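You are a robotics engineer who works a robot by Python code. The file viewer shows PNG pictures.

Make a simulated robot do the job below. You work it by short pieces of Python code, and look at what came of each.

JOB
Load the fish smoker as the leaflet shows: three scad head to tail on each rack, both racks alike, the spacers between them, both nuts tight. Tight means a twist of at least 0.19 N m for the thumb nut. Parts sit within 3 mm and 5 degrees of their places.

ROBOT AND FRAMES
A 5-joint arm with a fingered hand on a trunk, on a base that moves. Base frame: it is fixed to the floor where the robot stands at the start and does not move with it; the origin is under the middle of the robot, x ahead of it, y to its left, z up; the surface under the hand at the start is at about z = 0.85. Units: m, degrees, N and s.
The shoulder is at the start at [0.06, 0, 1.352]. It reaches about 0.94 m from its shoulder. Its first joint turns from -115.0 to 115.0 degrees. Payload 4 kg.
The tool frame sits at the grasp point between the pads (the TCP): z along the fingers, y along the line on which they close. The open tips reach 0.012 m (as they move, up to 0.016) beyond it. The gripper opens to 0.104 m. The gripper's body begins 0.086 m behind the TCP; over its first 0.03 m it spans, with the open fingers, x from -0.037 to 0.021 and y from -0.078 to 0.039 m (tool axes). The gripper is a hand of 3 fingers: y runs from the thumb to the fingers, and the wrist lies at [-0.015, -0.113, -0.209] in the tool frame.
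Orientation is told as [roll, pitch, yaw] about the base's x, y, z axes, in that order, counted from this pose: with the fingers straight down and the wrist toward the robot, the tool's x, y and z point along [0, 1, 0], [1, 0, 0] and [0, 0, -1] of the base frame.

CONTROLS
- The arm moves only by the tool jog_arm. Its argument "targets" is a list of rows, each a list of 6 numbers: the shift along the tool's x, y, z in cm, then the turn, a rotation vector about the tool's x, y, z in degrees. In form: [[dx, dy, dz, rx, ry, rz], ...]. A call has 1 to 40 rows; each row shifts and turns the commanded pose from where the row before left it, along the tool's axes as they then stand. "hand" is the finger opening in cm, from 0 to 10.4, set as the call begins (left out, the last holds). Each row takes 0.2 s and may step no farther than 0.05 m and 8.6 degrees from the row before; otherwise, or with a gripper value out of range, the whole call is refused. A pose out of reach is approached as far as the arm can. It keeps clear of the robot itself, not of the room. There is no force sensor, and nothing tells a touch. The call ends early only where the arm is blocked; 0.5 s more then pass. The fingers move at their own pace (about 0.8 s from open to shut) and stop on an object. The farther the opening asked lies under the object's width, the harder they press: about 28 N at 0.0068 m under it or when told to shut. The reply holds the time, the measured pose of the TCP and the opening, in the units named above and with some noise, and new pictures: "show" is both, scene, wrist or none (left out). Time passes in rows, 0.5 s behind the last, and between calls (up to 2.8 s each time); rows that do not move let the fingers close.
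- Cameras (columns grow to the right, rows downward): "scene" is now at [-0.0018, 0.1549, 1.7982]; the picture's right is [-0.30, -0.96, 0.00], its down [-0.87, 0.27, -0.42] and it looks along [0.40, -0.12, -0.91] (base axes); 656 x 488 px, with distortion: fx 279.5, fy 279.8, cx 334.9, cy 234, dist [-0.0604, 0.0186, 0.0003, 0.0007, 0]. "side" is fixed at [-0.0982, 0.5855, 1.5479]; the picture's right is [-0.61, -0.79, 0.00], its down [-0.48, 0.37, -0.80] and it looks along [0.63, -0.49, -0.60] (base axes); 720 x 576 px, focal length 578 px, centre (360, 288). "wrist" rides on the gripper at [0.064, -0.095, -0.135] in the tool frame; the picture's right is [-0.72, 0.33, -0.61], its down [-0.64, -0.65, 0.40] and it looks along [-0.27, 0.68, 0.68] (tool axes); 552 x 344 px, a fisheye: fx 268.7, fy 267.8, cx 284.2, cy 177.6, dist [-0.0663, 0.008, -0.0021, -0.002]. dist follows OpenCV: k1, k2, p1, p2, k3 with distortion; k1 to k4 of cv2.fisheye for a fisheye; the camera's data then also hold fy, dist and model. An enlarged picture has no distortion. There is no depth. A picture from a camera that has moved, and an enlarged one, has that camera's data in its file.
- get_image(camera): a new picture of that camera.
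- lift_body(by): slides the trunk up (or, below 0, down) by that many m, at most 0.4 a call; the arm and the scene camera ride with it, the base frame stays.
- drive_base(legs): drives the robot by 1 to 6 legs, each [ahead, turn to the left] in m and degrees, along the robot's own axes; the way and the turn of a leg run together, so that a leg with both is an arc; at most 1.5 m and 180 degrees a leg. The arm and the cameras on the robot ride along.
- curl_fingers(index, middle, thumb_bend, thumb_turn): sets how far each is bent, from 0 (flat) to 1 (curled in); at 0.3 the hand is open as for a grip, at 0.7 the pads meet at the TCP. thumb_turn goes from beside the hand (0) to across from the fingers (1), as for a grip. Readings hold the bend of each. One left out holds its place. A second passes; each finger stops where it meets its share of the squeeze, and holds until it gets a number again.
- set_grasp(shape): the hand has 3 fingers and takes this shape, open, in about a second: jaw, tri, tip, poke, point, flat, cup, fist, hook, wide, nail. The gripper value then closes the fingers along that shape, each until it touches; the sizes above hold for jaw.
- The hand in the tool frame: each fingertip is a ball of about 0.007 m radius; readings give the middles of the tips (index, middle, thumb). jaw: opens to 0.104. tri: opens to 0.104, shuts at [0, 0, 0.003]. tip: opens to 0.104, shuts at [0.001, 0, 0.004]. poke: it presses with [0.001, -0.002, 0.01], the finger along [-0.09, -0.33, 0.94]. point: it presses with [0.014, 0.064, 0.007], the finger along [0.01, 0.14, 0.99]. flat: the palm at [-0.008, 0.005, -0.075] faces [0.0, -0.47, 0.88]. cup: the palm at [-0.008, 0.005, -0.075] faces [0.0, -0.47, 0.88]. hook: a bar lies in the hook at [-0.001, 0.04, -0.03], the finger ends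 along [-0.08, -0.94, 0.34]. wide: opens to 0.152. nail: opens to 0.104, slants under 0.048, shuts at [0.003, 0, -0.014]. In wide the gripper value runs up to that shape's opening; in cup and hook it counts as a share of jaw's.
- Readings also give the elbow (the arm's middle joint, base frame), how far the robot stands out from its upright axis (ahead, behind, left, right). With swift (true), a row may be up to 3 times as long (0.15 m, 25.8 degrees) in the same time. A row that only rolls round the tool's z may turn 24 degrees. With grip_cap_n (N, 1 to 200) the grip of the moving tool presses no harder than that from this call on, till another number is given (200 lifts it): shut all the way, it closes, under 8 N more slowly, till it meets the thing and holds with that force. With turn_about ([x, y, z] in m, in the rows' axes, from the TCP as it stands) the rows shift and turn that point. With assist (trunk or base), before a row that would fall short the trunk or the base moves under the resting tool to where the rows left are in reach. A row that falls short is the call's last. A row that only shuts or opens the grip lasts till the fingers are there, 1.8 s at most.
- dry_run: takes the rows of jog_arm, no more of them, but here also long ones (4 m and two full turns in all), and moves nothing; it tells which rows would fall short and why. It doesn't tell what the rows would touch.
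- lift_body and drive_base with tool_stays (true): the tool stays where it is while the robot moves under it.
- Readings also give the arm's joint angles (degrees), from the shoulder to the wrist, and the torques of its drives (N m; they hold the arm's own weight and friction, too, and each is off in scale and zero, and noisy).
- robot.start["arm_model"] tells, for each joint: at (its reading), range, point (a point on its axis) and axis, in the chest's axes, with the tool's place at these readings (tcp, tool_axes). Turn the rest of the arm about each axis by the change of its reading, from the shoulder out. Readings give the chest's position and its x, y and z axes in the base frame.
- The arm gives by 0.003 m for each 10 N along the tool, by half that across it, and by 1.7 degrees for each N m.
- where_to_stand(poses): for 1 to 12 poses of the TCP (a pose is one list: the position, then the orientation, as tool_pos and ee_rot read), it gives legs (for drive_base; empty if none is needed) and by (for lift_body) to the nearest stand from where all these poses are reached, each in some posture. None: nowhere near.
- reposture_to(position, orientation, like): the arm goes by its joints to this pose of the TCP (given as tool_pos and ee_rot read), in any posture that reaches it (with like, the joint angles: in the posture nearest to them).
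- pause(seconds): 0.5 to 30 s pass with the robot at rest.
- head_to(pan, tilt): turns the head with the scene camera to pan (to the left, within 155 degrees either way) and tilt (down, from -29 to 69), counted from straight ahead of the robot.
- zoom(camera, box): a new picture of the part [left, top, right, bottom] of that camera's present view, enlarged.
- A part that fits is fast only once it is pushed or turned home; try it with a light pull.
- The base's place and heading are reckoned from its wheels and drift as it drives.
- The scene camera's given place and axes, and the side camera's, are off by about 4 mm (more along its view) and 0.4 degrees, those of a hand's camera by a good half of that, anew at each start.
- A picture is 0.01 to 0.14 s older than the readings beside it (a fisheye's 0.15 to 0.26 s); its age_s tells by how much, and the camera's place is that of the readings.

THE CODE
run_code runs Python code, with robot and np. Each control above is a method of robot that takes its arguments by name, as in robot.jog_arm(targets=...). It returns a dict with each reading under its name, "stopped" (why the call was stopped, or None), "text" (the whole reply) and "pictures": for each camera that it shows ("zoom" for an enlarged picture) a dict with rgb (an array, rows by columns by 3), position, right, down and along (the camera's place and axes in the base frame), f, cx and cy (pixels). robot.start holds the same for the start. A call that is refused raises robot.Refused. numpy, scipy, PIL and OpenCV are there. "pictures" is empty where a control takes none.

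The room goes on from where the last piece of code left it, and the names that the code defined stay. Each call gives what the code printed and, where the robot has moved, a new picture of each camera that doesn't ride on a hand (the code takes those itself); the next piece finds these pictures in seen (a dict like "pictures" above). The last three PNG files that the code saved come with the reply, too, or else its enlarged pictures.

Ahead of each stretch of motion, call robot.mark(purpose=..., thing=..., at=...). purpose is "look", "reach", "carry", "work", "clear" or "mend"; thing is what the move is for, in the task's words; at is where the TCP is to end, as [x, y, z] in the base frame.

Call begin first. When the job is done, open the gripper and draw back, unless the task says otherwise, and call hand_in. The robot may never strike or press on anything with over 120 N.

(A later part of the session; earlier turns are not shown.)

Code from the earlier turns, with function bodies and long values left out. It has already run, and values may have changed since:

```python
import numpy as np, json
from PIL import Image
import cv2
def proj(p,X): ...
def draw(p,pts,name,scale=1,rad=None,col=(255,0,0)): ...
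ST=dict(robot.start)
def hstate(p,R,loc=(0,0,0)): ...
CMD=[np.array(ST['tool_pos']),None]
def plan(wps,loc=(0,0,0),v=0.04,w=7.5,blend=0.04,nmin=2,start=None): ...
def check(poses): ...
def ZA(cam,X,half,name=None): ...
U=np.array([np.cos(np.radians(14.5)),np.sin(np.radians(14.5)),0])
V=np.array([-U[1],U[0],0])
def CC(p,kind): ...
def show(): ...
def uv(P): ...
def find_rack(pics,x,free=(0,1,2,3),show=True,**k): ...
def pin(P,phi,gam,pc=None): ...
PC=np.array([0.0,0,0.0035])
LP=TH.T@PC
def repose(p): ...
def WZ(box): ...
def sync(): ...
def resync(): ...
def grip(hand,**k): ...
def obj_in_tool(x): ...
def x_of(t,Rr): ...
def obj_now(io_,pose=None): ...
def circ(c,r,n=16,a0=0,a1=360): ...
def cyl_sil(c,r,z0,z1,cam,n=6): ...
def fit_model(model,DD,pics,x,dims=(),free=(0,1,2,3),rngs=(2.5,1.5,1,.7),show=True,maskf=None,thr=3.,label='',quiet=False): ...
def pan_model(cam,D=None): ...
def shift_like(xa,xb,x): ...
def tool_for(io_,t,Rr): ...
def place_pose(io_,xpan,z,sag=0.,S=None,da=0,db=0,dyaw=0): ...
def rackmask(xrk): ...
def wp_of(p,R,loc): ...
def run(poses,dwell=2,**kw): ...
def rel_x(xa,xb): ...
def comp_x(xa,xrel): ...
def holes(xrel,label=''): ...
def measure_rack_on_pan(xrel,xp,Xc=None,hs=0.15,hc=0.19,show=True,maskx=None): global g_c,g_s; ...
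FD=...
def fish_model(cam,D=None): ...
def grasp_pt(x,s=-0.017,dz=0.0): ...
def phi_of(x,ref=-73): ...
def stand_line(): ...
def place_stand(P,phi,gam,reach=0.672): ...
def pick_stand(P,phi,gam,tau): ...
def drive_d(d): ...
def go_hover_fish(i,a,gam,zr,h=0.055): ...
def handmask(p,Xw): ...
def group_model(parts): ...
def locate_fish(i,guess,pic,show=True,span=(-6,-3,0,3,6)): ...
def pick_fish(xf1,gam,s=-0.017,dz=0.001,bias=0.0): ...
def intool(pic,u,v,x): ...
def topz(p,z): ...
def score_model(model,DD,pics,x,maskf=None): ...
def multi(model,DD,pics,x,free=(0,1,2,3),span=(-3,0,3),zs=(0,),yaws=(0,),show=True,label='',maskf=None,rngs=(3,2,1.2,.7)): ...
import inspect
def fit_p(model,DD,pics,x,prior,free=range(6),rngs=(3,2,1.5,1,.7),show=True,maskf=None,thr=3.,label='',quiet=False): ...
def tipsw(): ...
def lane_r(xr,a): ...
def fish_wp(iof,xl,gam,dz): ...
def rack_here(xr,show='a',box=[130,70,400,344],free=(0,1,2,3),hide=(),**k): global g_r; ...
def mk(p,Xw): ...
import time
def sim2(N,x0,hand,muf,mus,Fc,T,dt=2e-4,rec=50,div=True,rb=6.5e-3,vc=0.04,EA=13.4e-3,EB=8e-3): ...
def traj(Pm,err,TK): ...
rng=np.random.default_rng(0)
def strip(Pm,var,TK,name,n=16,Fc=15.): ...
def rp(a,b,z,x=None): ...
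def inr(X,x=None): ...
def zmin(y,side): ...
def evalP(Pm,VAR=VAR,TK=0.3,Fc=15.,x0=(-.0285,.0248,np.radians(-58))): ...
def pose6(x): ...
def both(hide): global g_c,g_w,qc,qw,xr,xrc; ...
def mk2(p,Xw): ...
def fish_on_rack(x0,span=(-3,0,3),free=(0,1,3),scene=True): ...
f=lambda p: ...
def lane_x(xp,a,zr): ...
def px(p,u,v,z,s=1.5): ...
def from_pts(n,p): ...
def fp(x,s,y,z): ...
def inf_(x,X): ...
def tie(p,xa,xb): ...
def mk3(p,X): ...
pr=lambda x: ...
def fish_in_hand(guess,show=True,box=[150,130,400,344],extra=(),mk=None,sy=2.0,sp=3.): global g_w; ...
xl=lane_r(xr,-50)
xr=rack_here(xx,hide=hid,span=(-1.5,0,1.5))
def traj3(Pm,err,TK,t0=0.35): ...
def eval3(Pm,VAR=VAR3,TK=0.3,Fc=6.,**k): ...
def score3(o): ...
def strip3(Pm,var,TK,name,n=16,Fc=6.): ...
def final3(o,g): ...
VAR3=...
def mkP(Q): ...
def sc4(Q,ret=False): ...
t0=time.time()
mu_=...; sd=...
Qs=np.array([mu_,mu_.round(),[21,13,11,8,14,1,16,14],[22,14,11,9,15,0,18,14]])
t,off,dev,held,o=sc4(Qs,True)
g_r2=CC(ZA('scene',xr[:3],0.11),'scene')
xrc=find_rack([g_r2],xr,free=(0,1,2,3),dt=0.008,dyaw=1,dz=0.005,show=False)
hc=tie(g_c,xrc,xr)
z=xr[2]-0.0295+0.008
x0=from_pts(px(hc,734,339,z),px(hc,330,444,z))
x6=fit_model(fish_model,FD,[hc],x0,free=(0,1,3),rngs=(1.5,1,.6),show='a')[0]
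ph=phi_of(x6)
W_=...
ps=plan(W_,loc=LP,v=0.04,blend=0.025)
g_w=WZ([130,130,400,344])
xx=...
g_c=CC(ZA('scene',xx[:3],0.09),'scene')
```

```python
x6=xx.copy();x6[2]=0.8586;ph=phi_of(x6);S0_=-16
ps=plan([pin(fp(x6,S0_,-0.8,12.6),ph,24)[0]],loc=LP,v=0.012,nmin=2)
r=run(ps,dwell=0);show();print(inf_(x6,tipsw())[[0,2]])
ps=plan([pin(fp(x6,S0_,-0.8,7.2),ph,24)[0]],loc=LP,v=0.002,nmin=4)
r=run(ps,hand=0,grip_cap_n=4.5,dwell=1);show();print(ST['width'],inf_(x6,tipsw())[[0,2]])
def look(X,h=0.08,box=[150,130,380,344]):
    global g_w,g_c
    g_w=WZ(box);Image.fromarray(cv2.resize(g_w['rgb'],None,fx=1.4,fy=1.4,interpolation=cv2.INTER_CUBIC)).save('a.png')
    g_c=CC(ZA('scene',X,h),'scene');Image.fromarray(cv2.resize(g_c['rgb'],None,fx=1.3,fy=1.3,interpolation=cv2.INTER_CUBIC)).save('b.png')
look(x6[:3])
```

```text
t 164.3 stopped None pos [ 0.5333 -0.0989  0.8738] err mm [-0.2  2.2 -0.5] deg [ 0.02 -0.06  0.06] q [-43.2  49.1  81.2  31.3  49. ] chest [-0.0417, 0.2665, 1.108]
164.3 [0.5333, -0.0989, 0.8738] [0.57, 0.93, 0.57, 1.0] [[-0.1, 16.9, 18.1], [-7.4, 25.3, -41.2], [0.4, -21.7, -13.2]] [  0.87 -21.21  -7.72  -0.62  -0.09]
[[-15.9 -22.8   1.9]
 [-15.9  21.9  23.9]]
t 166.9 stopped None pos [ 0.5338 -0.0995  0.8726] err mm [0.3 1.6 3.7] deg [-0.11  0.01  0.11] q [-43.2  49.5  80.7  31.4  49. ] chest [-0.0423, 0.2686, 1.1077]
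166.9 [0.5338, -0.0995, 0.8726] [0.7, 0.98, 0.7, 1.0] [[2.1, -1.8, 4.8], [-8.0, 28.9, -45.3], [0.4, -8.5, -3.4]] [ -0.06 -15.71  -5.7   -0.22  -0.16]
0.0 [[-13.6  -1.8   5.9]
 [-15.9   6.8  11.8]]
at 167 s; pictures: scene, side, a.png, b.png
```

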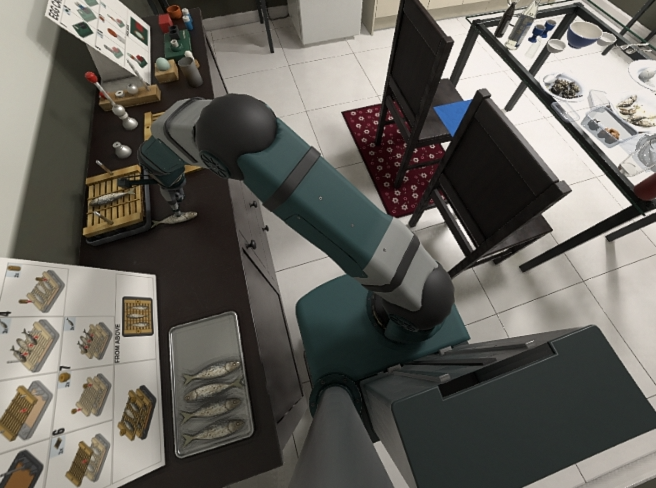

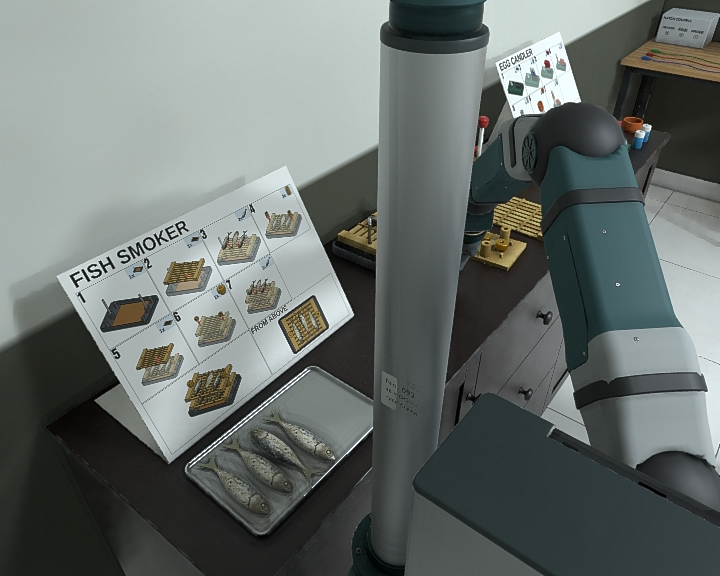

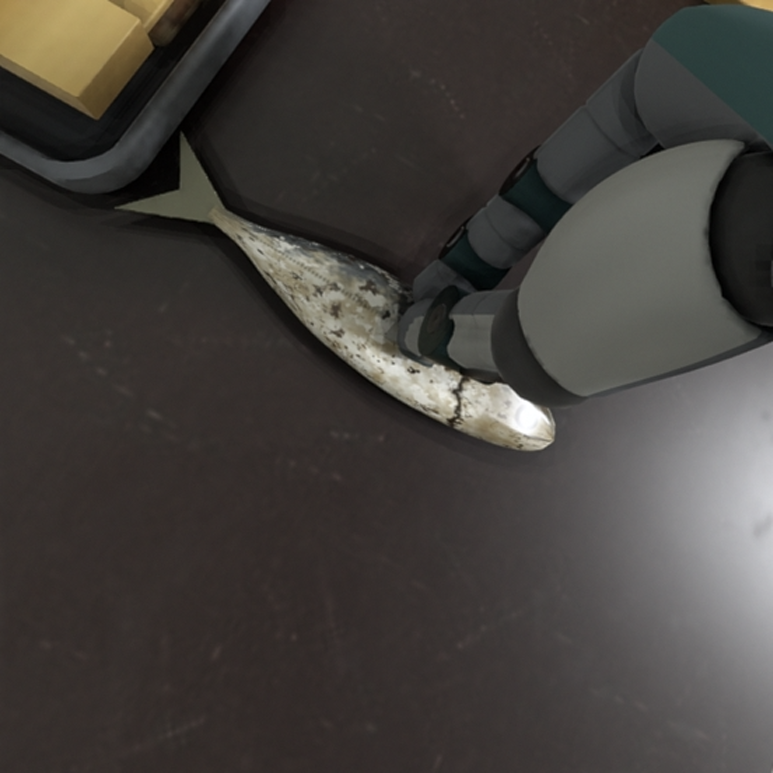

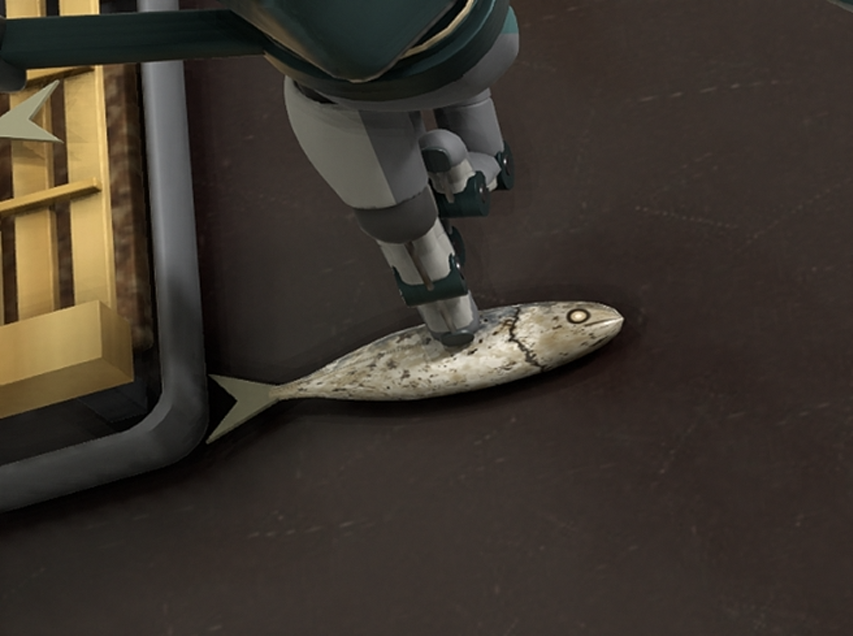

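```python
src=inspect.getsource(sim2).replace('def sim2(','def sim4(').replace("EB=8e-3)","EB=8e-3,ZI=8.3e-3,ZT=9.0e-3,g0=None)")
src=src.replace("s=np.zeros((2,N))+op","s=np.zeros((2,N))+op;ez=np.zeros(N);ey=np.zeros(N);HF=np.zeros((2,N))")
src=src.replace("pos=[(yc-s[0]*dy,zc-s[0]*dz)","ey+=(HF[0]/5000-ey)*dt/0.03;ez+=(HF[1]/3000-ez)*dt/0.03;yc=yc+ey;zc=zc+ez;fl=8000*(np.maximum(.006+ZI+s[0]*dz-zc,0)+np.maximum(.006+ZT-s[1]*dz-zc,0));HF[0]=0;HF[1]=fl;pos=[(yc-s[0]*dy,zc-s[0]*dz)")
src=src.replace("if j<2: Fi[j]+=","if j<2: HF[0]-=fy;HF[1]-=fz;Fi[j]+=").replace("Fi[0],Fi[1]]","Fi[0],Fi[1],zc*1e3+0*y,yc*1e3+0*y]")
exec(src)
def traj4(K,G0,G1,tc,err,TK):
    """K: N x k x (gam,y,z over floor); gap G0 until tc, then G1"""
    def hand(t):
        u=t/TK;i=min(int(u),K.shape[1]-2);f=min(u-i,1);k=K[:,i]*(1-f)+K[:,i+1]*f
        return (k[:,1]+err[:,0])/1e3,(6+k[:,2]+err[:,1])/1e3,np.radians(k[:,0]+err[:,2]),np.where(t<tc,G0,G1)/2e3+0*k[:,0]
    return hand
def eval4(K,G0,G1,tc,VAR,TK=0.4,Fc=4.5,vc=0.03,tail=0.15):
    n=len(K);v=len(VAR);rep=lambda a:np.repeat(np.broadcast_to(a,(n,)) if np.ndim(a)<2 else a,v,0);VV=np.tile(VAR,(n,1))
    o=sim4(n*v,(0,.014,0),traj4(rep(K),rep(G0),rep(G1),rep(tc),VV[:,2:],TK),VV[:,0],VV[:,1],Fc,TK*(K.shape[1]-1)+tail,dt=3e-4,rec=40,vc=vc,div=False)
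    return o.reshape(len(o),9,n,v)
# replay of what just happened
K=np.array([[[26,-.8,20.6],[26,-.8,20.3],[26,-.8,15.2],[26,-.8,15.2]]],float)
VE=np.array([[a,b,0,0,0] for a in(.2,.35,.5,.8) for b in(.3,.6)])
o=eval4(K,50,8,0.01,VE,TK=0.5,vc=0.025);print('replay y',o[-1,0].round(),'th',o[-1,2].round(),'gap',(o[-1,3]+o[-1,4]).round())
VAR4=np.array([[.15,.2,0,0,0],[.15,.5,0,1,0],[.25,.25,1,1,1],[.25,.5,1.5,-1,1],[.35,.35,-1.5,1,-1],[.35,.35,0,-1,0],[.35,.7,0,-1,1],[.5,.4,1,-1,-1],[.5,.3,-1,1.5,1],[.5,.8,0,1,0],[.8,.6,0,0,1]])
def mkK(Q):
    g0,G0,y0,z1,g2,y2,z2,g3,y3,z3,G1=Q.T;h=G0/2;r=np.radians(g0);yc=y0+h*np.cos(r)
    return np.stack([np.stack([g0,yc,16+h*np.sin(r)],1),np.stack([g0,yc,z1+h*np.sin(r)],1),np.stack([g2,y2,z2],1),np.stack([g3,y3,z3],1)],1),G0,G1
def sc5(Q,ret=False):
    K,G0,G1=mkK(Q);o=eval4(K,G0,G1,0.4,VAR4,TK=0.45);off,dev,held=final3(o[-1],Q[:,7:8])
    s=np.where(held,60-np.minimum(np.abs(dev),55)-3*np.abs(off),-30);t=s.mean(1)+.3*s.min(1)-0.4*np.abs(Q[:,8])-0.4*(Q[:,0]-Q[:,7])
    return (t,off,dev,held,o) if ret else t
mu_=np.array([22,34,-22,8,6,4,13,5,20,12.5,24.]);sd=np.array([4,2.5,1.5,1.5,5,5,2,3,5,1.5,4])
t0=time.time()
for gen in range(14):
    Q=mu_+sd*rng.standard_normal((220,11));Q[:,7]=np.clip(Q[:,7],-3,9);Q[:,2]=np.minimum(Q[:,2],-21);Q[:,3]=np.maximum(Q[:,3],6.5);sc=sc5(Q);el=np.argsort(-sc)[:22];mu_=Q[el].mean(0);sd=0.4*sd+0.7*Q[el].std(0)
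    if time.time()-t0>95: break
print(gen,mu_.round(1),sd.round(1))
t,off,dev,held,o=sc5(mu_[None],True);print(t,dev.round(),off.round(1),held,o[-1,0].round(),'Fmax',o[:,5:7].max((0,1)).round())
```

```text
replay y [[11.  7. 10.  9. 10.  9.  9.  9.]] th [[ 11. -34.  12.   4.  12.   4.  12.   3.]] gap [[ 8. 19.  8.  8.  8.  8.  8.  8.]]
13 [-10.5  26.4 -26.3   8.   23.5 -10.3  12.8   8.   16.6  12.7  28.1] [2.1 1.5 1.3 1.8 4.3 4.9 0.6 0.9 1.  0.4 0.4]
[72.5682] [[-1.  1.  1.  1.  2.  1.  1. -2.  1. -2. -3.]] [[ 0.5 -0.5 -0.7  1.5 -0.8  1.4  1.4  1.3 -1.4 -0.6  0.1]] [[ True  True  True  True  True  True  True  True  True  True  True]] [[17. 17. 18. 18. 15. 16. 16. 17. 16. 17. 16.]] Fmax [[3. 3. 2. 4. 2. 3. 3. 3. 2. 2. 2.]]
at 167 s; pictures: none, as the robot has not moved
```

```python
def mkK(Q):
    g0,y0,z0,g2,y2,z2,g3,y3,z3,G=Q.T
    return np.stack([np.stack([g0,y0,z0+7],1),np.stack([g0,y0,z0],1),np.stack([g2,y2,z2],1),np.stack([g3,y3,z3],1)],1),G,G
def sc5(Q,ret=False,VAR=None,TK=0.45):
    K,G0,G1=mkK(Q);o=eval4(K,G0,G1,0.4,VAR4 if VAR is None else VAR,TK=TK);off,dev,held=final3(o[-1],Q[:,6:7])
    s=np.where(np.abs(off)<7,60-np.minimum(np.abs(dev),55)-3*np.abs(off),-30);t=s.mean(1)+.3*s.min(1)-0.3*np.abs(Q[:,7])-0.6*(Q[:,0]-Q[:,6])-0.5*np.maximum(o[:,5:7].max((0,1)).max(1)-5,0)
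    return (t,off,dev,held,o) if ret else t
mu_=np.array([22,-9,13.5,15,3,13,7,16,12.7,28.]);sd=np.array([4,3,1.5,4,3,1,3,3,.8,1.])
t0=time.time()
for gen in range(12):
    Q=mu_+sd*rng.standard_normal((200,10));Q[:,6]=np.clip(Q[:,6],-3,12);Q[:,9]=np.maximum(Q[:,9],28.5);sc=sc5(Q);el=np.argsort(-sc)[:20];mu_=Q[el].mean(0);sd=0.4*sd+0.7*Q[el].std(0)
    if time.time()-t0>80: break
print(gen,mu_.round(1),sd.round(1))
t,off,dev,held,o=sc5(mu_[None],True);print(t,dev.round(),off.round(1),o[-1,0].round(),'Fmax',o[:,5:7].max((0,1)).round())
def strip4(Q,var,name,TK=.45,n=16):
    K,G0,G1=mkK(np.array(Q,float)[None]);o=eval4(K,G0,G1,.4,np.array([var]),TK)[:,:,0,0];h=traj4(K,G0,G1,.4,np.array([var[2:]]),TK)
    S_=4;im=np.full((200*4,440*4,3),255,np.uint8)
    for j,i in enumerate(np.linspace(0,len(o)-1,n).astype(int)):
        ox,oy=440*(j%4)+260,200*(j//4)+190;q=lambda y,z:(int(ox-y*S_),int(oy-z*S_))
        g=float(h(i*40*3e-4)[2][0]);y,z,th,s0,s1,F0,F1,zc,yc=o[i]
        cv2.line(im,q(60,6),q(-40,6),(0,0,0),1)
        cv2.ellipse(im,q(y,z),(int(13.4*S_),8*S_),th,0,360,(0,0,200),2);cv2.line(im,q(y,z),q(y-8*np.sin(np.radians(th)),z+8*np.cos(np.radians(th))),(0,0,200),2)
        for s,c in((-s0,(200,0,0)),(s1,(0,150,0))): cv2.circle(im,q(yc+s*np.cos(g),zc+s*np.sin(g)),7*S_,c,2)
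        cv2.putText(im,'%.2fs th%.0f F%.0f %.0f'%(i*.012,th,F0,F1),(ox-250,oy-165),0,.7,(0,0,0),1)
    Image.fromarray(im).resize((1320,600)).save(name)
strip4(mu_,[.35,.4,0,0,0],'a.png')
```

```text
11 [ -7.1 -13.6  11.2  21.7  -9.   13.6  11.8  15.6  12.5  28.5] [0.9 1.8 0.8 2.2 2.9 0.6 0.3 0.7 0.3 0. ]
[78.235] [[ 2. -2.  1.  1.  2.  2.  1. -2.  2. -2. -2.]] [[ 0.6 -0.3 -0.4  1.7 -0.5  1.6  1.7  1.7 -1.1 -0.3  0.5]] [[15. 16. 17. 17. 14. 15. 15. 16. 15. 16. 15.]] Fmax [[3. 2. 2. 3. 2. 3. 3. 3. 1. 2. 2.]]
at 167 s; pictures: a.png
```

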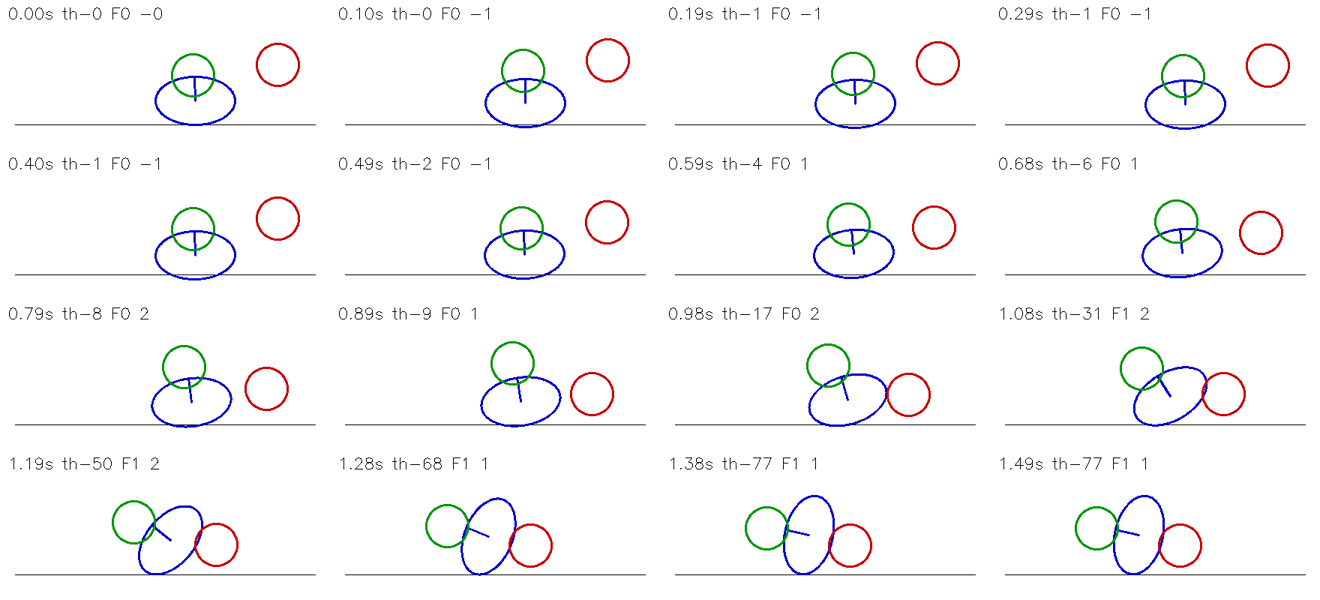

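```python
Q=[];lab=[]
for g0,g1 in((22,12),(22,5),(18,8),(16,16),(12,12),(14,6),(8,8)):
  for G_ in(28.5,30.5,33):
    lab.append((g0,g1,G_))
    for dz in(0,1.5):
        z0=8.3+G_/2*np.sin(np.radians(g0))+dz;z1=12.5+dz*.5;y0=-23-0+G_/2*np.cos(np.radians(g0))
        Q.append([g0,y0,z0,(g0+g1)/2,(y0+17)/2,(z0+z1)/2,g1,17,z1,G_])
t,off,dev,held,o=sc5(np.array(Q,float),True,TK=0.6)
for i,l in enumerate(lab): print(l,' | '.join(' '.join('%4d'%a for a in dev[2*i+j])+' F%2d'%o[:,5:7,2*i+j].max() for j in range(2)))
```

```text
(22, 12, 28.5)    1   -1    0   -1    0    0    0   -2    0   -2   -3 F 2 |    0   -4    8   -2    0   -1   -2   -4   11   -4   -4 F 2
(22, 12, 30.5)   27  -14   30  -19   27   26  -13   25   31  -14   -2 F 2 |   28  -14   36  -19   42   26  -13   25   66   68   13 F 2
(22, 12, 33)   46   -3   52  -22   48   44   -1   43   66   55   47 F 1 |   49   -3   65  -23   68   45   -1   44   74   73   71 F 1
(22, 5, 28.5)   -4   -2    1    1    3    2    2    0    2    0   -1 F 3 |    0   -4    4    0    2    0    0   -2    3   -2   -2 F 2
(22, 5, 30.5)   26   -7   28  -13   17   26   -6   15   29   -7   -7 F 2 |   27   -7   29  -13   30   24   -7   11   63   67   -7 F 3
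(22, 5, 33)   44    3   48  -13   45   43    5   42   52   68   45 F 2 |   46    3   53  -15   63   44    4   43   75   72   70 F 1
(18, 8, 28.5)   -2   -1    4    4    4    4    4    1    4    0    0 F 3 |    2   -4    2    2    3    2    2    0    3    0   -1 F 2
(18, 8, 30.5)   26  -10   29  -16   26   26   -9   25   30  -10  -10 F 3 |   27  -10   30  -16   27   26  -10   24   32  -10  -10 F 2
(18, 8, 33)   45    0   49  -15   46   43    2   42   53    0   46 F 2 |   47    0   59  -18   65   44    2   43   73   74   48 F 1
(16, 16, 28.5)    7    1    9   11    6    9    9    7    7    3    0 F 3 |    7   -1    7    6    4    4    5    1    6    1    0 F 3
(16, 16, 30.5)   27  -17   31  -22   28   27  -16   25   33  -17  -15 F 3 |   29  -17   34  -22   30   27  -16   26   50  -17   30 F 2
(16, 16, 33)   49   -7   58  -26   51   47   -6   45   61   -7   45 F 3 |   52   -7   68  -26   68   48   -6   46   76   69   54 F 2
(12, 12, 28.5)   -1    0   11   13    8    9   10    6    9    5    3 F 4 |    6   -2   11   10    8    8    7    5    9    5    2 F 3
(12, 12, 30.5)   27  -14   29  -19   25   26  -13   24   30  -14  -13 F 4 |   28  -14   31  -19   28   26  -13   25   34  -14  -13 F 3
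(12, 12, 33)   46   -3   51  -22   46   44   -1   42   52   -3   45 F 3 |   49   -3   63  -23   58   45   -1   44   63   -3   48 F 3
(14, 6, 28.5)   -6   -1    9    9    7    8    8    5    7    4    2 F 4 |    0   -4    7    6    6    6    5    3    6    3    1 F 3
(14, 6, 30.5)   26   -8   28  -14    4   25   -7    5   29   -8   -8 F 3 |   27   -8   30  -14    6   26   -8  -12   31   -8   -8 F 3
(14, 6, 33)   44    2   48  -13   45   43    4   42   51    2   45 F 3 |   46    2   52  -16   48   44    3   43   64   18   48 F 2
(8, 8, 28.5)    0   -1   12   12   11   12   12    9   11    8    5 F 5 |   -2   -3   12   12   10   11   11    8   11    8    5 F 4
(8, 8, 30.5)  -27  -10   23  -16    2   23   -9    8   27  -10  -10 F 5 |  -27  -10   29  -16    2   24  -10  -14   30  -10  -10 F 4
(8, 8, 33)   45   -8   49  -24   41   39    2   38   45    0   42 F 4 |   47    0   53  -18   46   41    2   40   52    0   45 F 3
at 167 s; pictures: none, as the robot has not moved
```

```python
g_w=WZ([130,130,400,344]);gx=x6.copy();gx[:3]=fp(x6,0,9,0);gx[3]-=3
def hm2(p,X):
    s=inf_(gx,X);return (s[:,0]>-3)|(s[:,1]>0)
xx=multi(fish_model,FD,[g_w],gx,free=(0,1,2,3),span=(-3,0,3),yaws=(-2,0,2),label='fish6',maskf=hm2,show=True,rngs=(2.5,1.5,1,.7));print(inf_(xx,tipsw()))
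xl=lane_r(xr,-43)
for g in(4,8,12,16): print(g,'pick tau',round(pin(fp(xx,-16,10,5),phi_of(xx),g)[1],1),'place',np.round(place_stand(grasp_pt(xl,-0.016,0.008),phi_of(xl),g,0.68),3),round(pin(grasp_pt(xl,-0.016,0.008),phi_of(xl),g)[2]['reach'],3))
```

```text
fish6 840 [ 0.5472 -0.0845  0.8525 12.2756  0.      0.    ] n [88] med 0.12 score 63 {}
[[-13.7 -12.7  12. ]
 [-37.3 -31.3  63.5]
 [-16.6  -4.4  18. ]]
4 pick tau 48.3 place [-0.009 38.723] 0.672
8 pick tau 43.0 place [ 0.01 35.95] 0.689
12 pick tau 37.2 place [ 0.033 32.833] 0.709
16 pick tau 31.2 place [ 0.06  29.325] 0.731
at 167 s; pictures: a.png
```

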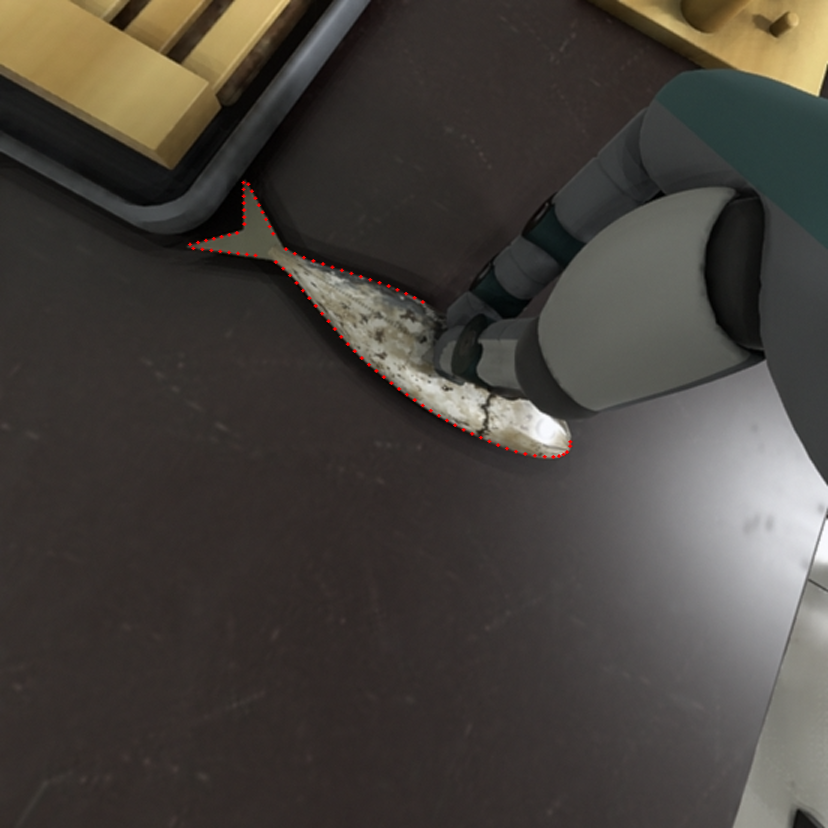

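```python
x6=xx.copy();x6[2]=0.8570;ph=phi_of(x6)
def rollup(x,s=-16,g0=18,g1=11,dph=-5,y1=17,z=6.2,ds=-3):
    ph=phi_of(x);return [pin(fp(x,s,-10,19),ph+dph,g0)[0],pin(fp(x,s,-10,z),ph+dph,g0)[0],pin(fp(x,s+ds,y1,z),ph,g1)[0]]
W_=rollup(x6);print(pin(W_[1][0],ph-5,18)[1],pin(W_[2][0],ph,11)[1])
P=hstate(*CMD,LP)[0];w0=(P+[0,0,0.010],)+tuple(hstate(*CMD,LP)[1:3])
ps=plan([w0,W_[0]],loc=LP,v=0.015,blend=0.003);ps+=plan([W_[1]],loc=LP,v=0.008,start=ps[-1]);ps+=plan([W_[2]],loc=LP,v=0.006,start=ps[-1]);check(ps)
print([inf_(x6,p[0]+p[1]@PC).round().tolist() for p in ps])
r=run(ps,hand=1.4,grip_cap_n=4.5);show();print(ST['width'],inf_(x6,tipsw())[[0,2]])
look(x6[:3]+0.015*V)
```

```text
33.61197341503608 39.25379776799459
n 17 reach 0.462..0.578 roll [-49. -64.] az [-32. -31.]
[[-16.0, -12.0, 14.0], [-16.0, -12.0, 18.0], [-16.0, -11.0, 19.0], [-16.0, -10.0, 19.0], [-16.0, -10.0, 19.0], [-16.0, -10.0, 19.0], [-16.0, -10.0, 17.0], [-16.0, -10.0, 12.0], [-16.0, -10.0, 8.0], [-16.0, -10.0, 6.0], [-16.0, -8.0, 6.0], [-17.0, -4.0, 6.0], [-17.0, 1.0, 6.0], [-18.0, 7.0, 6.0], [-18.0, 12.0, 6.0], [-19.0, 15.0, 6.0], [-19.0, 17.0, 6.0]]
t 171.2 stopped None pos [ 0.5239 -0.0723  0.8686] err mm [0.9 0.6 2.7] deg [ 0.02 -0.55  0.02] q [-44.8  42.3 109.8 -16.3  64.1] chest [-0.0418, 0.2683, 1.1076]
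171.2 [0.5239, -0.0723, 0.8686] [0.63, 0.93, 0.65, 1.0] [[0.5, 9.2, 11.9], [-8.4, 26.2, -39.6], [-1.2, -16.2, -6.9]] [  0.53 -15.92  -4.94  -0.28  -0.25]
0.0128 [[-18.3   2.8   3.4]
 [-19.4  34.    8.1]]
at 171 s; pictures: scene, side, a.png, b.png
```

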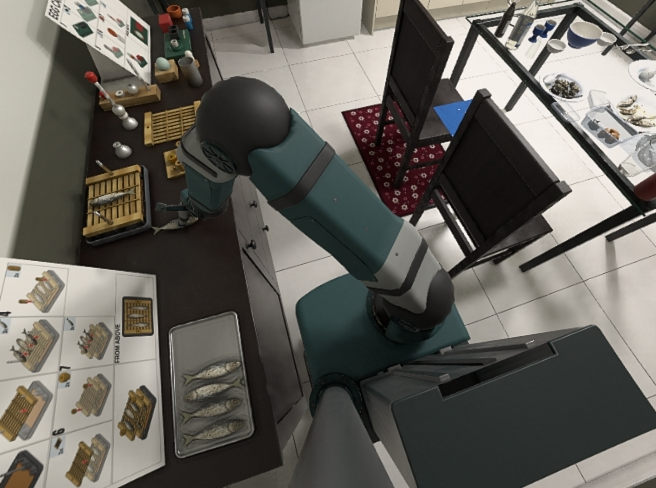

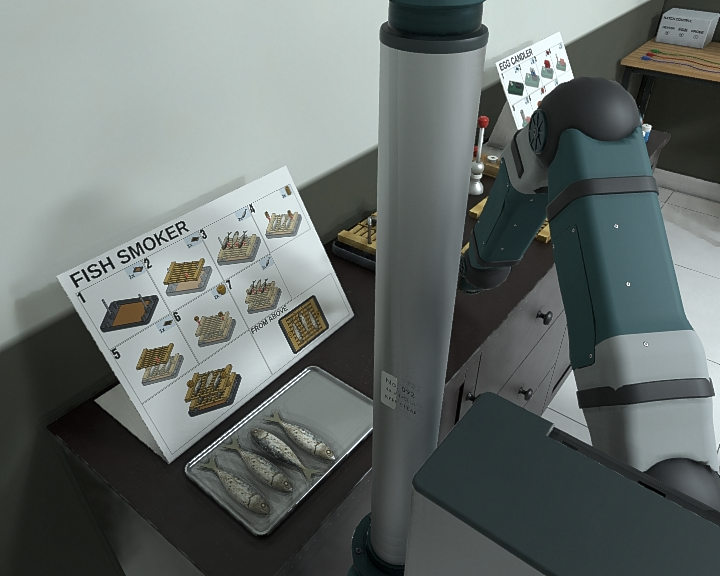

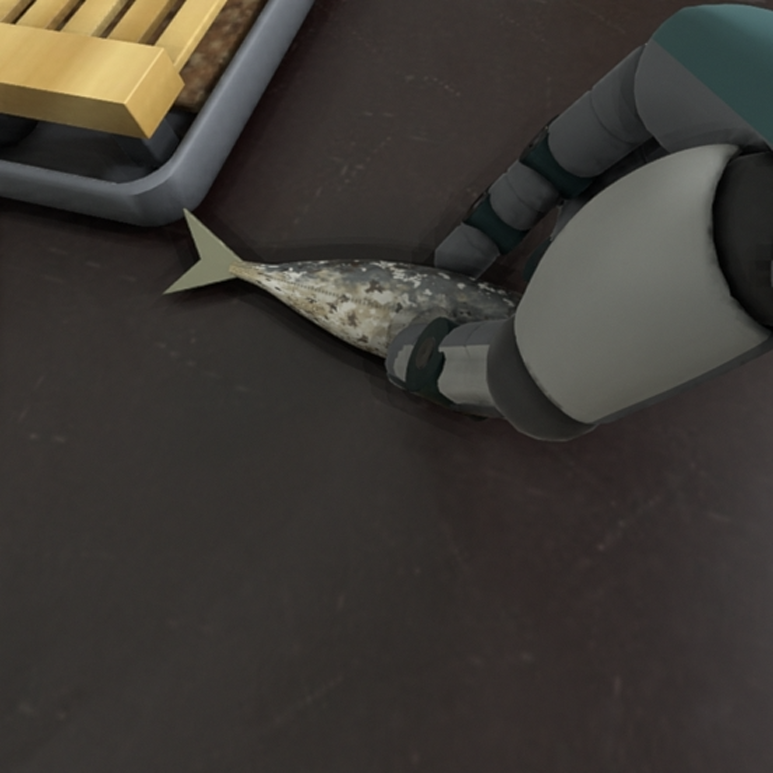

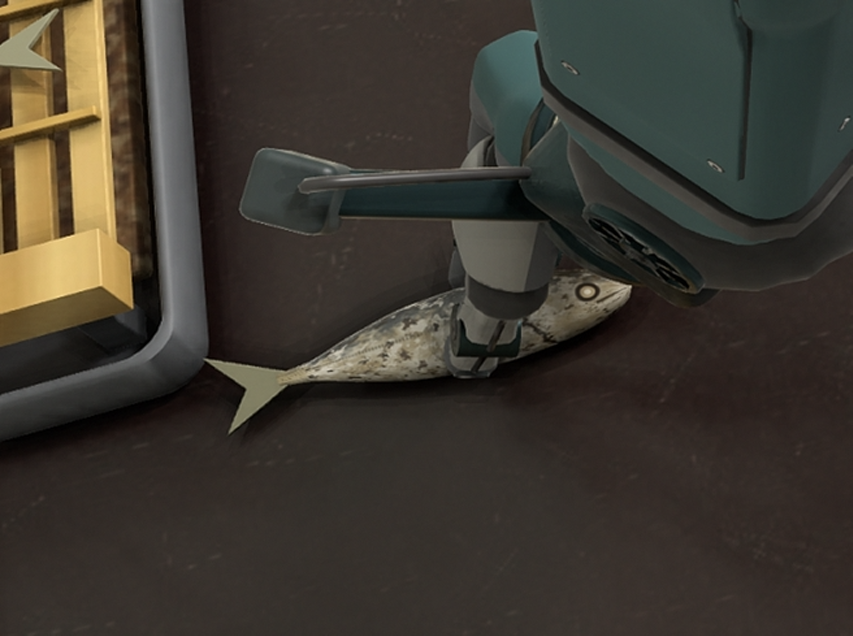

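```python
g_r2=CC(ZA('scene',xr[:3],0.11),'scene');xrc=find_rack([g_r2],xrc,free=(0,1,2,3),dt=0.004,dyaw=1,dz=0.003,show=False)
def fish_rolled(c,yaw,rolls,s=-16,pitch=(0,),mkc=None,hc=None,show=True,sy=4):
    global g_w
    g_w=WZ([150,130,400,344]);pics=[g_w]+([hc] if hc is not None else []);res=[]
    mf=lambda p,X:handmask(p,X) if p is g_w else mkc(p,X)
    def prior(x):
        q=(c-x[:3]);ax=pose6(x)[1][:,0];q=(q-ax*(q@ax))*1000;return np.r_[q/4.,(x[3]-yaw)/sy*.3,x[5]/20]
    for ro in rolls:
      for dyaw in(-4,0,4):
        for pt in pitch:
          for dz in(-2,2):
            x=np.r_[c,yaw+dyaw,ro,pt];x[:3]=c-pose6(x)[1]@np.array([s/1e3,0,0])+[0,0,dz/1e3]
            try: res.append(fit_p(fish_model,FD,pics,x,prior,maskf=mf,show=False,quiet=True,rngs=(4,2.5,1.5,.8)))
            except Exception as e: pass
    res.sort(key=lambda a:-a[1])
    for x,s_ in res[:3]: print(round(s_),x)
    x=fit_p(fish_model,FD,pics,res[0][0],prior,maskf=mf,rngs=(.7,),show=show)[0];t,R=pose6(x);ax=R[:,0]
    side=np.cross([0,0,1],ax);side/=np.linalg.norm(side);up=np.cross(ax,side);M=np.stack([ax,side,up],1)
    print('axis yaw %.1f pitch(tail up) %.1f roll %.1f'%(np.degrees(np.arctan2(ax[1],ax[0])),np.degrees(np.arcsin(ax[2])),np.degrees(np.arctan2(R[:,1]@up,R[:,1]@side))),'tips',np.round(1000*(tipsw()-t)@M,1)[[0,2]].tolist())
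    return x
tw=tipsw();c=(tw[0]+tw[2])/2-[0,0,0.004]
hc=tie(g_c,xrc,xr)
def mkc(p,X):
    q=proj(p,X);return (q[:,0]<335)|((q[:,0]>400)&(q[:,1]>228))
xh=fish_rolled(c,16,(-30,-50,-70),hc=hc,mkc=mkc)
```

```text
score 221 rack [  0.7231  -0.137    0.882  106.9825  -0.       0.    ] n [284] med res mm 0.09 {}
68 [  0.5393  -0.0648   0.8609  14.485  -18.7218   2.5295]
66 [  0.5422  -0.0656   0.8581  14.0614 -51.397    6.6769]
63 [  0.5374  -0.0647   0.8616  15.158  -26.5696   3.5923]
 [  0.5392  -0.0648   0.8608  14.5491 -18.3611   2.418 ] n [38, 70] med 0.14 score 70
axis yaw 14.2 pitch(tail up) -2.4 roll -18.4 tips [[-15.2, -17.6, -1.0], [-15.5, 13.7, 3.7]]
at 171 s; pictures: a.png, b.png
```

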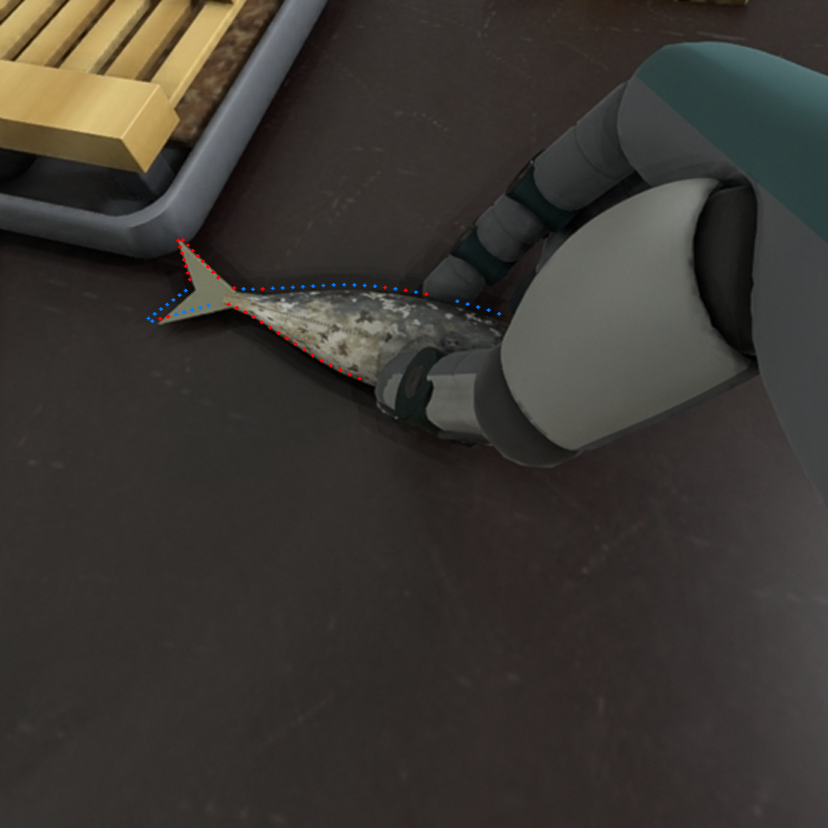

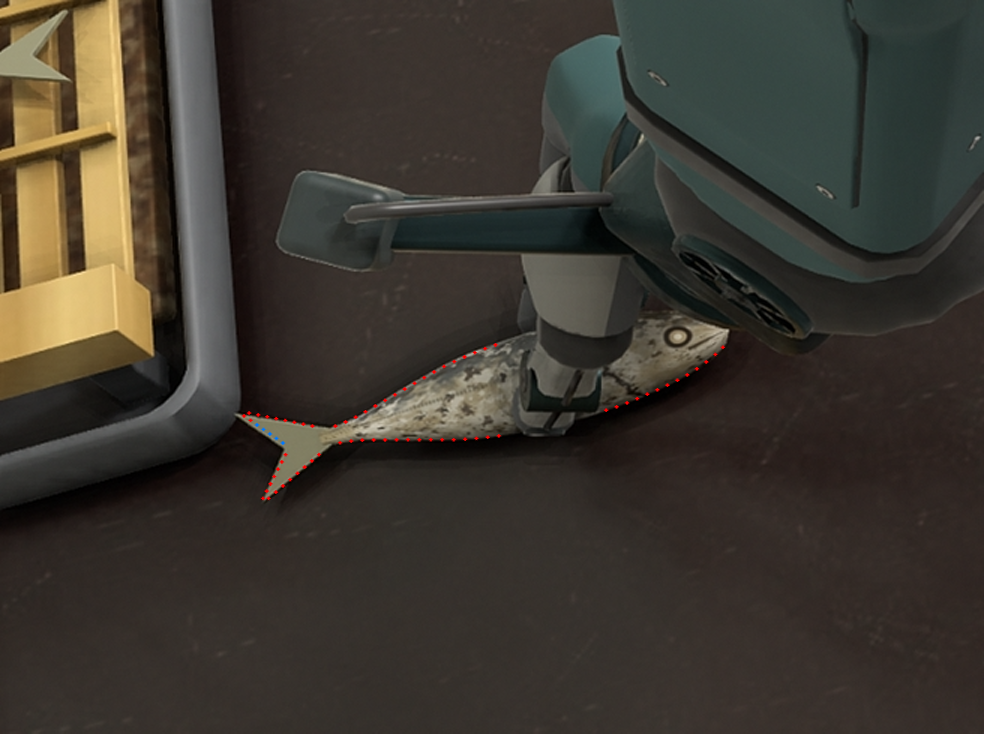

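```python
def eval5(K,G1,VAR,x0,G0=33.,TK=0.5,Fc=4.5,tail=0.2):
    n=len(K);v=len(VAR);rep=lambda a:np.repeat(np.broadcast_to(a,(n,)) if np.ndim(a)<2 else a,v,0);VV=np.tile(VAR,(n,1))
    o=sim4(n*v,x0,traj4(rep(K),rep(G0),rep(G1),0.02,VV[:,2:],TK),VV[:,0],VV[:,1],Fc,TK*(K.shape[1]-1)+tail,dt=3e-4,rec=40,vc=.03,div=False)
    return o.reshape(len(o),9,n,v)
V5=np.array([[a,b,0,0,0] for a in(.35,.5,.8,1.1) for b in(.3,.6)])
K=[];lab=[]
for g1 in(8,0,-6):
  for z1 in(9,12):
    for L in(5,18): lab.append((g1,z1,L));K.append([[6,0,12.5],[6,0,12.5],[(6+g1)/2,L/2,(12.5+z1)/2],[g1,L,z1]])
K=np.array(K,float)
for Fc in(4.5,10):
    o=eval5(K,26,V5,(0,.0166,np.radians(-40)),Fc=Fc);print('start',o[40,2,0].round(),(o[40,3,0]+o[40,4,0]).round())
    for l,a,z in zip(lab,o[-1,2],o[-1,1]-o[-1,7]): print(Fc,l,a.round(),z.round())
```

```text
start [-46. -47. -43. -45. -42. -45. -42. -45.] [28. 28. 29. 29. 29. 29. 29. 29.]
4.5 (8, 9, 5) [-69. -65. -60. -62. -46. -55. -39. -44.] [ 3.  2.  2.  2.  1.  1. -1. -0.]
4.5 (8, 9, 18) [-72. -73. -65. -67. -54. -62. -39. -44.] [ 3.  3.  3.  3.  1.  2. -1. -0.]
4.5 (8, 12, 5) [-57. -59. -41. -46. -40. -43. -40. -43.] [ 0.  0. -2. -1. -2. -1. -2. -1.]
4.5 (8, 12, 18) [-59. -60. -41. -46. -40. -43. -40. -43.] [ 0.  0. -2. -1. -2. -1. -2. -1.]
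4.5 (0, 9, 5) [-83. -73. -73. -69. -61. -64. -50. -54.] [ 4.  3.  3.  2.  1.  2. -0. -0.]
4.5 (0, 9, 18) [-90. -91. -83. -86. -75. -81. -50. -73.] [ 4.  4.  4.  4.  3.  3. -0.  2.]
4.5 (0, 12, 5) [-68. -67. -58. -61. -51. -55. -51. -55.] [ 0.  0. -0. -0. -1. -1. -1. -1.]
4.5 (0, 12, 18) [-72. -74. -62. -66. -51. -55. -51. -55.] [ 1.  1. -0.  0. -1. -1. -1. -1.]
4.5 (-6, 9, 5) [-90. -81. -82. -72. -67. -69. -57. -60.] [ 3.  3.  3.  2.  1.  1. -0. -0.]
4.5 (-6, 9, 18) [-95. -96. -89. -91. -84. -89. -60. -88.] [ 3.  3.  3.  3.  3.  3. -0.  3.]
4.5 (-6, 12, 5) [-76. -71. -66. -67. -59. -62. -59. -62.] [ 1. -0. -0. -0. -1. -1. -1. -1.]
4.5 (-6, 12, 18) [-81. -83. -74. -77. -60. -66. -60. -65.] [ 1.  1.  1.  1. -1. -1. -1. -1.]
start [-45. -47. -44. -45. -43. -45. -43. -45.] [26. 26. 26. 26. 26. 26. 26. 26.]
10 (8, 9, 5) [-71. -65. -58. -61. -40. -52. -40. -45.] [ 3.  2.  2.  2. -1.  1. -1. -0.]
10 (8, 9, 18) [-73. -74. -63. -65. -40. -59. -40. -45.] [ 3.  3.  2.  3. -1.  2. -1. -0.]
10 (8, 12, 5) [-57. -58. -42. -45. -41. -44. -41. -44.] [ 0.  0. -2. -2. -2. -1. -2. -1.]
10 (8, 12, 18) [-58. -60. -42. -45. -41. -44. -41. -44.] [ 0.  0. -2. -2. -2. -1. -2. -1.]
10 (0, 9, 5) [-83. -72. -71. -68. -54. -62. -50. -55.] [ 4.  3.  3.  2.  0.  1. -0. -0.]
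10 (0, 9, 18) [-90. -91. -82. -84. -60. -78. -50. -57.] [ 4.  4.  4.  4.  1.  3. -0. -0.]
10 (0, 12, 5) [-66. -66. -55. -62. -51. -55. -51. -55.] [ 0.  0. -1. -0. -1. -1. -1. -1.]
10 (0, 12, 18) [-72. -73. -59. -63. -51. -55. -51. -55.] [ 1.  1. -0.  0. -1. -1. -1. -1.]
10 (-6, 9, 5) [-90. -81. -80. -72. -63. -66. -58. -61.] [ 3.  3.  3.  2.  1.  1. -0. -0.]
10 (-6, 9, 18) [-96. -96. -88. -89. -77. -87. -59. -77.] [ 3.  3.  3.  3.  3.  3. -0.  2.]
10 (-6, 12, 5) [-76. -69. -64. -65. -59. -62. -59. -62.] [ 0. -0. -1. -0. -1. -1. -1. -1.]
10 (-6, 12, 18) [-82. -83. -71. -74. -59. -64. -59. -64.] [ 1.  1.  0.  1. -1. -1. -1. -1.]
at 171 s; pictures: none, as the robot has not moved
```

```python
w1=pin(fp(x6,-19,22,3.4),ph+2,8)[0];w2,tau,_=pin(fp(x6,-19,38,2.7),ph+7,3);print(tau)
ps=plan([w1,w2],loc=LP,v=0.005,blend=0.003);check(ps)
r=run(ps);show();print(ST['width'],inf_(x6,tipsw())[[0,2]])
look(x6[:3]+0.035*V)
```

```text
38.92901067381934
n 7 reach 0.439..0.459 roll [-63. -56.] az [-31. -29.]
t 173.3 stopped None pos [ 0.5198 -0.0511  0.8671] err mm [1.3 1.2 4.7] deg [ 0.03 -0.38  0.01] q [-46.3  42.2 114.5 -26.3  56.1] chest [-0.0422, 0.2684, 1.1077]
173.3 [0.5198, -0.0511, 0.8671] [0.62, 0.98, 0.64, 1.0] [[0.7, 11.0, 13.5], [-8.8, 29.8, -45.7], [2.5, -13.2, -5.4]] [ -0.68 -12.63  -2.54   0.7   -0.36]
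0.0175 [[-16.   21.4   1.7]
 [-18.7  51.8   4.9]]
at 173 s; pictures: scene, side, a.png, b.png
```

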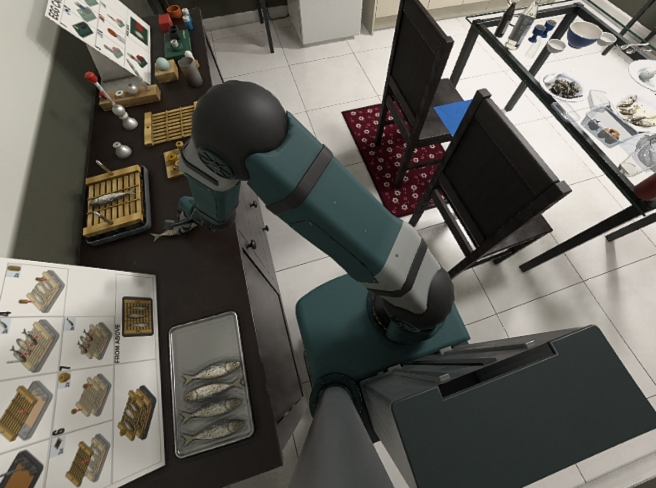

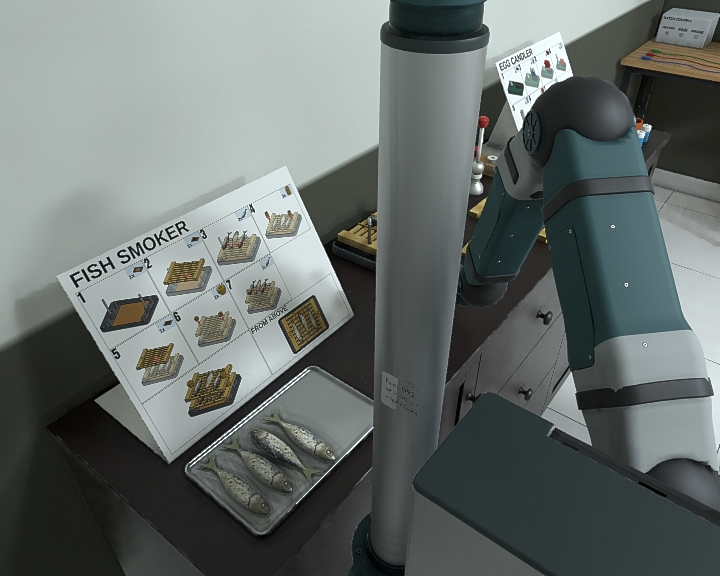

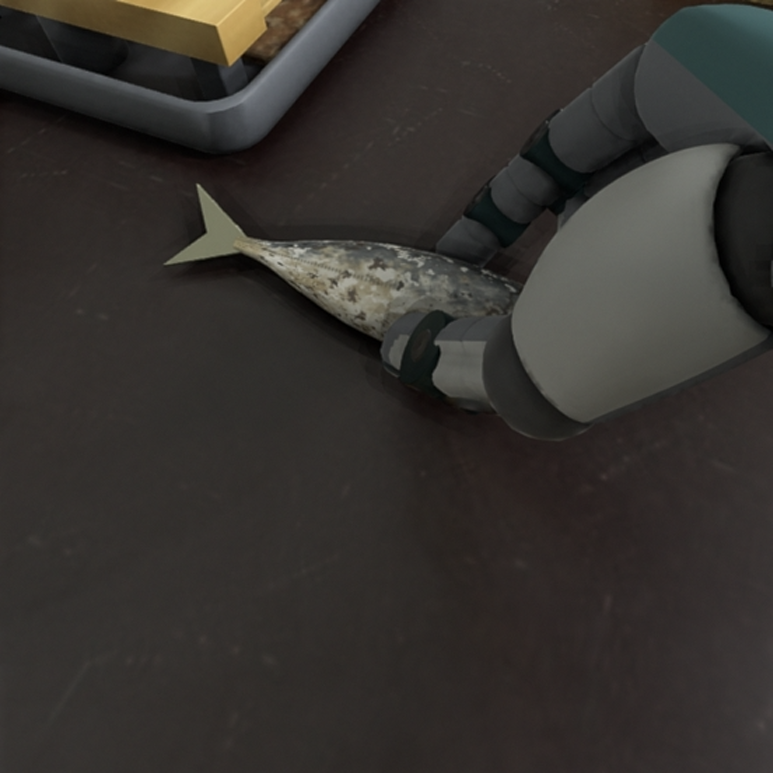

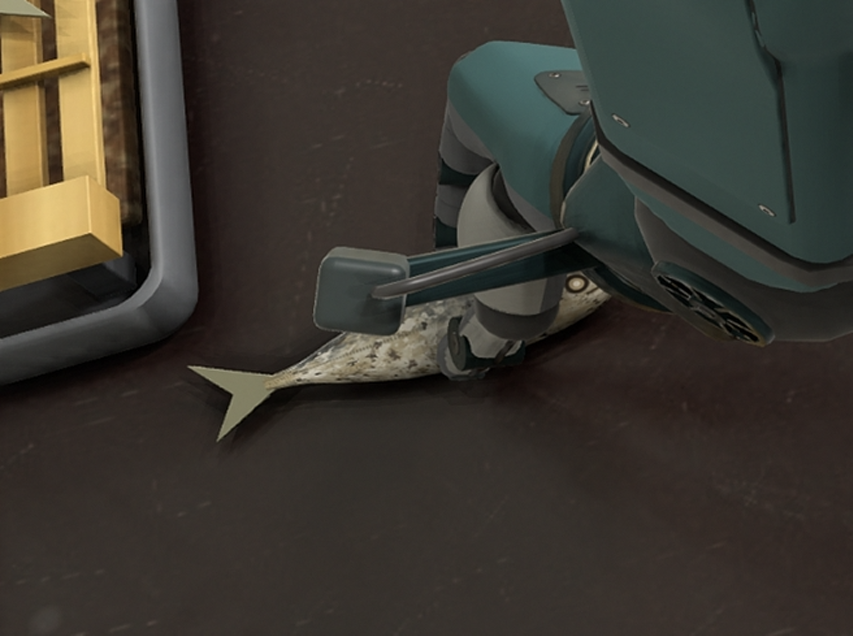

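```python
phn=ph+6
ps=plan([pin(fp(x6,-19,37.5,2.8),phn,2)[0]],loc=LP,v=0.003,nmin=2)
r=run(ps,hand=2.1,dwell=1);show();print(ST['width'],inf_(x6,tipsw())[[0,2]])
look(x6[:3]+0.035*V);tw=tipsw();c=(tw[0]+tw[2])/2
g_c=CC(ZA('scene',c,0.08),'scene');hc=tie(g_c,xrc,xr)
def mkc(p,X):
    s=(X-c)@U*1000;y=(X-c)@V;return (s>52)|((s>14)&(y>0.003)&(X[:,2]<c[2]+0.001))
xh=fish_rolled(c,18,(-30,-45,-60),hc=hc,mkc=mkc,show='cb')
```

```text
t 174.4 stopped None pos [ 0.5178 -0.0509  0.8627] err mm [-0.7  1.8  0.3] deg [-0.09 -0.06  0.22] q [-46.2  43.2 115.6 -30.8  57.5] chest [-0.042, 0.2686, 1.1081]
174.4 [0.5178, -0.0509, 0.8627] [0.59, 0.98, 0.63, 1.0] [[1.4, 13.6, 15.8], [-8.8, 29.8, -45.7], [3.6, -15.9, -7.8]] [  1.07 -16.75  -5.31  -0.8   -0.16]
0.0212 [[-15.2  17.4   2.3]
 [-18.2  55.    5.9]]
76 [  0.5362  -0.0478   0.8596  17.4533 -18.7866   0.2015]
76 [  0.5362  -0.0478   0.8596  17.4414 -18.7808   0.214 ]
75 [  0.5362  -0.0478   0.8595  17.453  -18.8388   0.1873]
 [  0.536   -0.0477   0.8597  17.4674 -18.5696   0.1363] n [70, 47] med 0.13 score 79
axis yaw 17.4 pitch(tail up) -0.1 roll -18.6 tips [[-14.0, -19.8, -0.4], [-13.5, 18.0, 3.1]]
at 174 s; pictures: scene, side, a.png, c.png, b.png
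```

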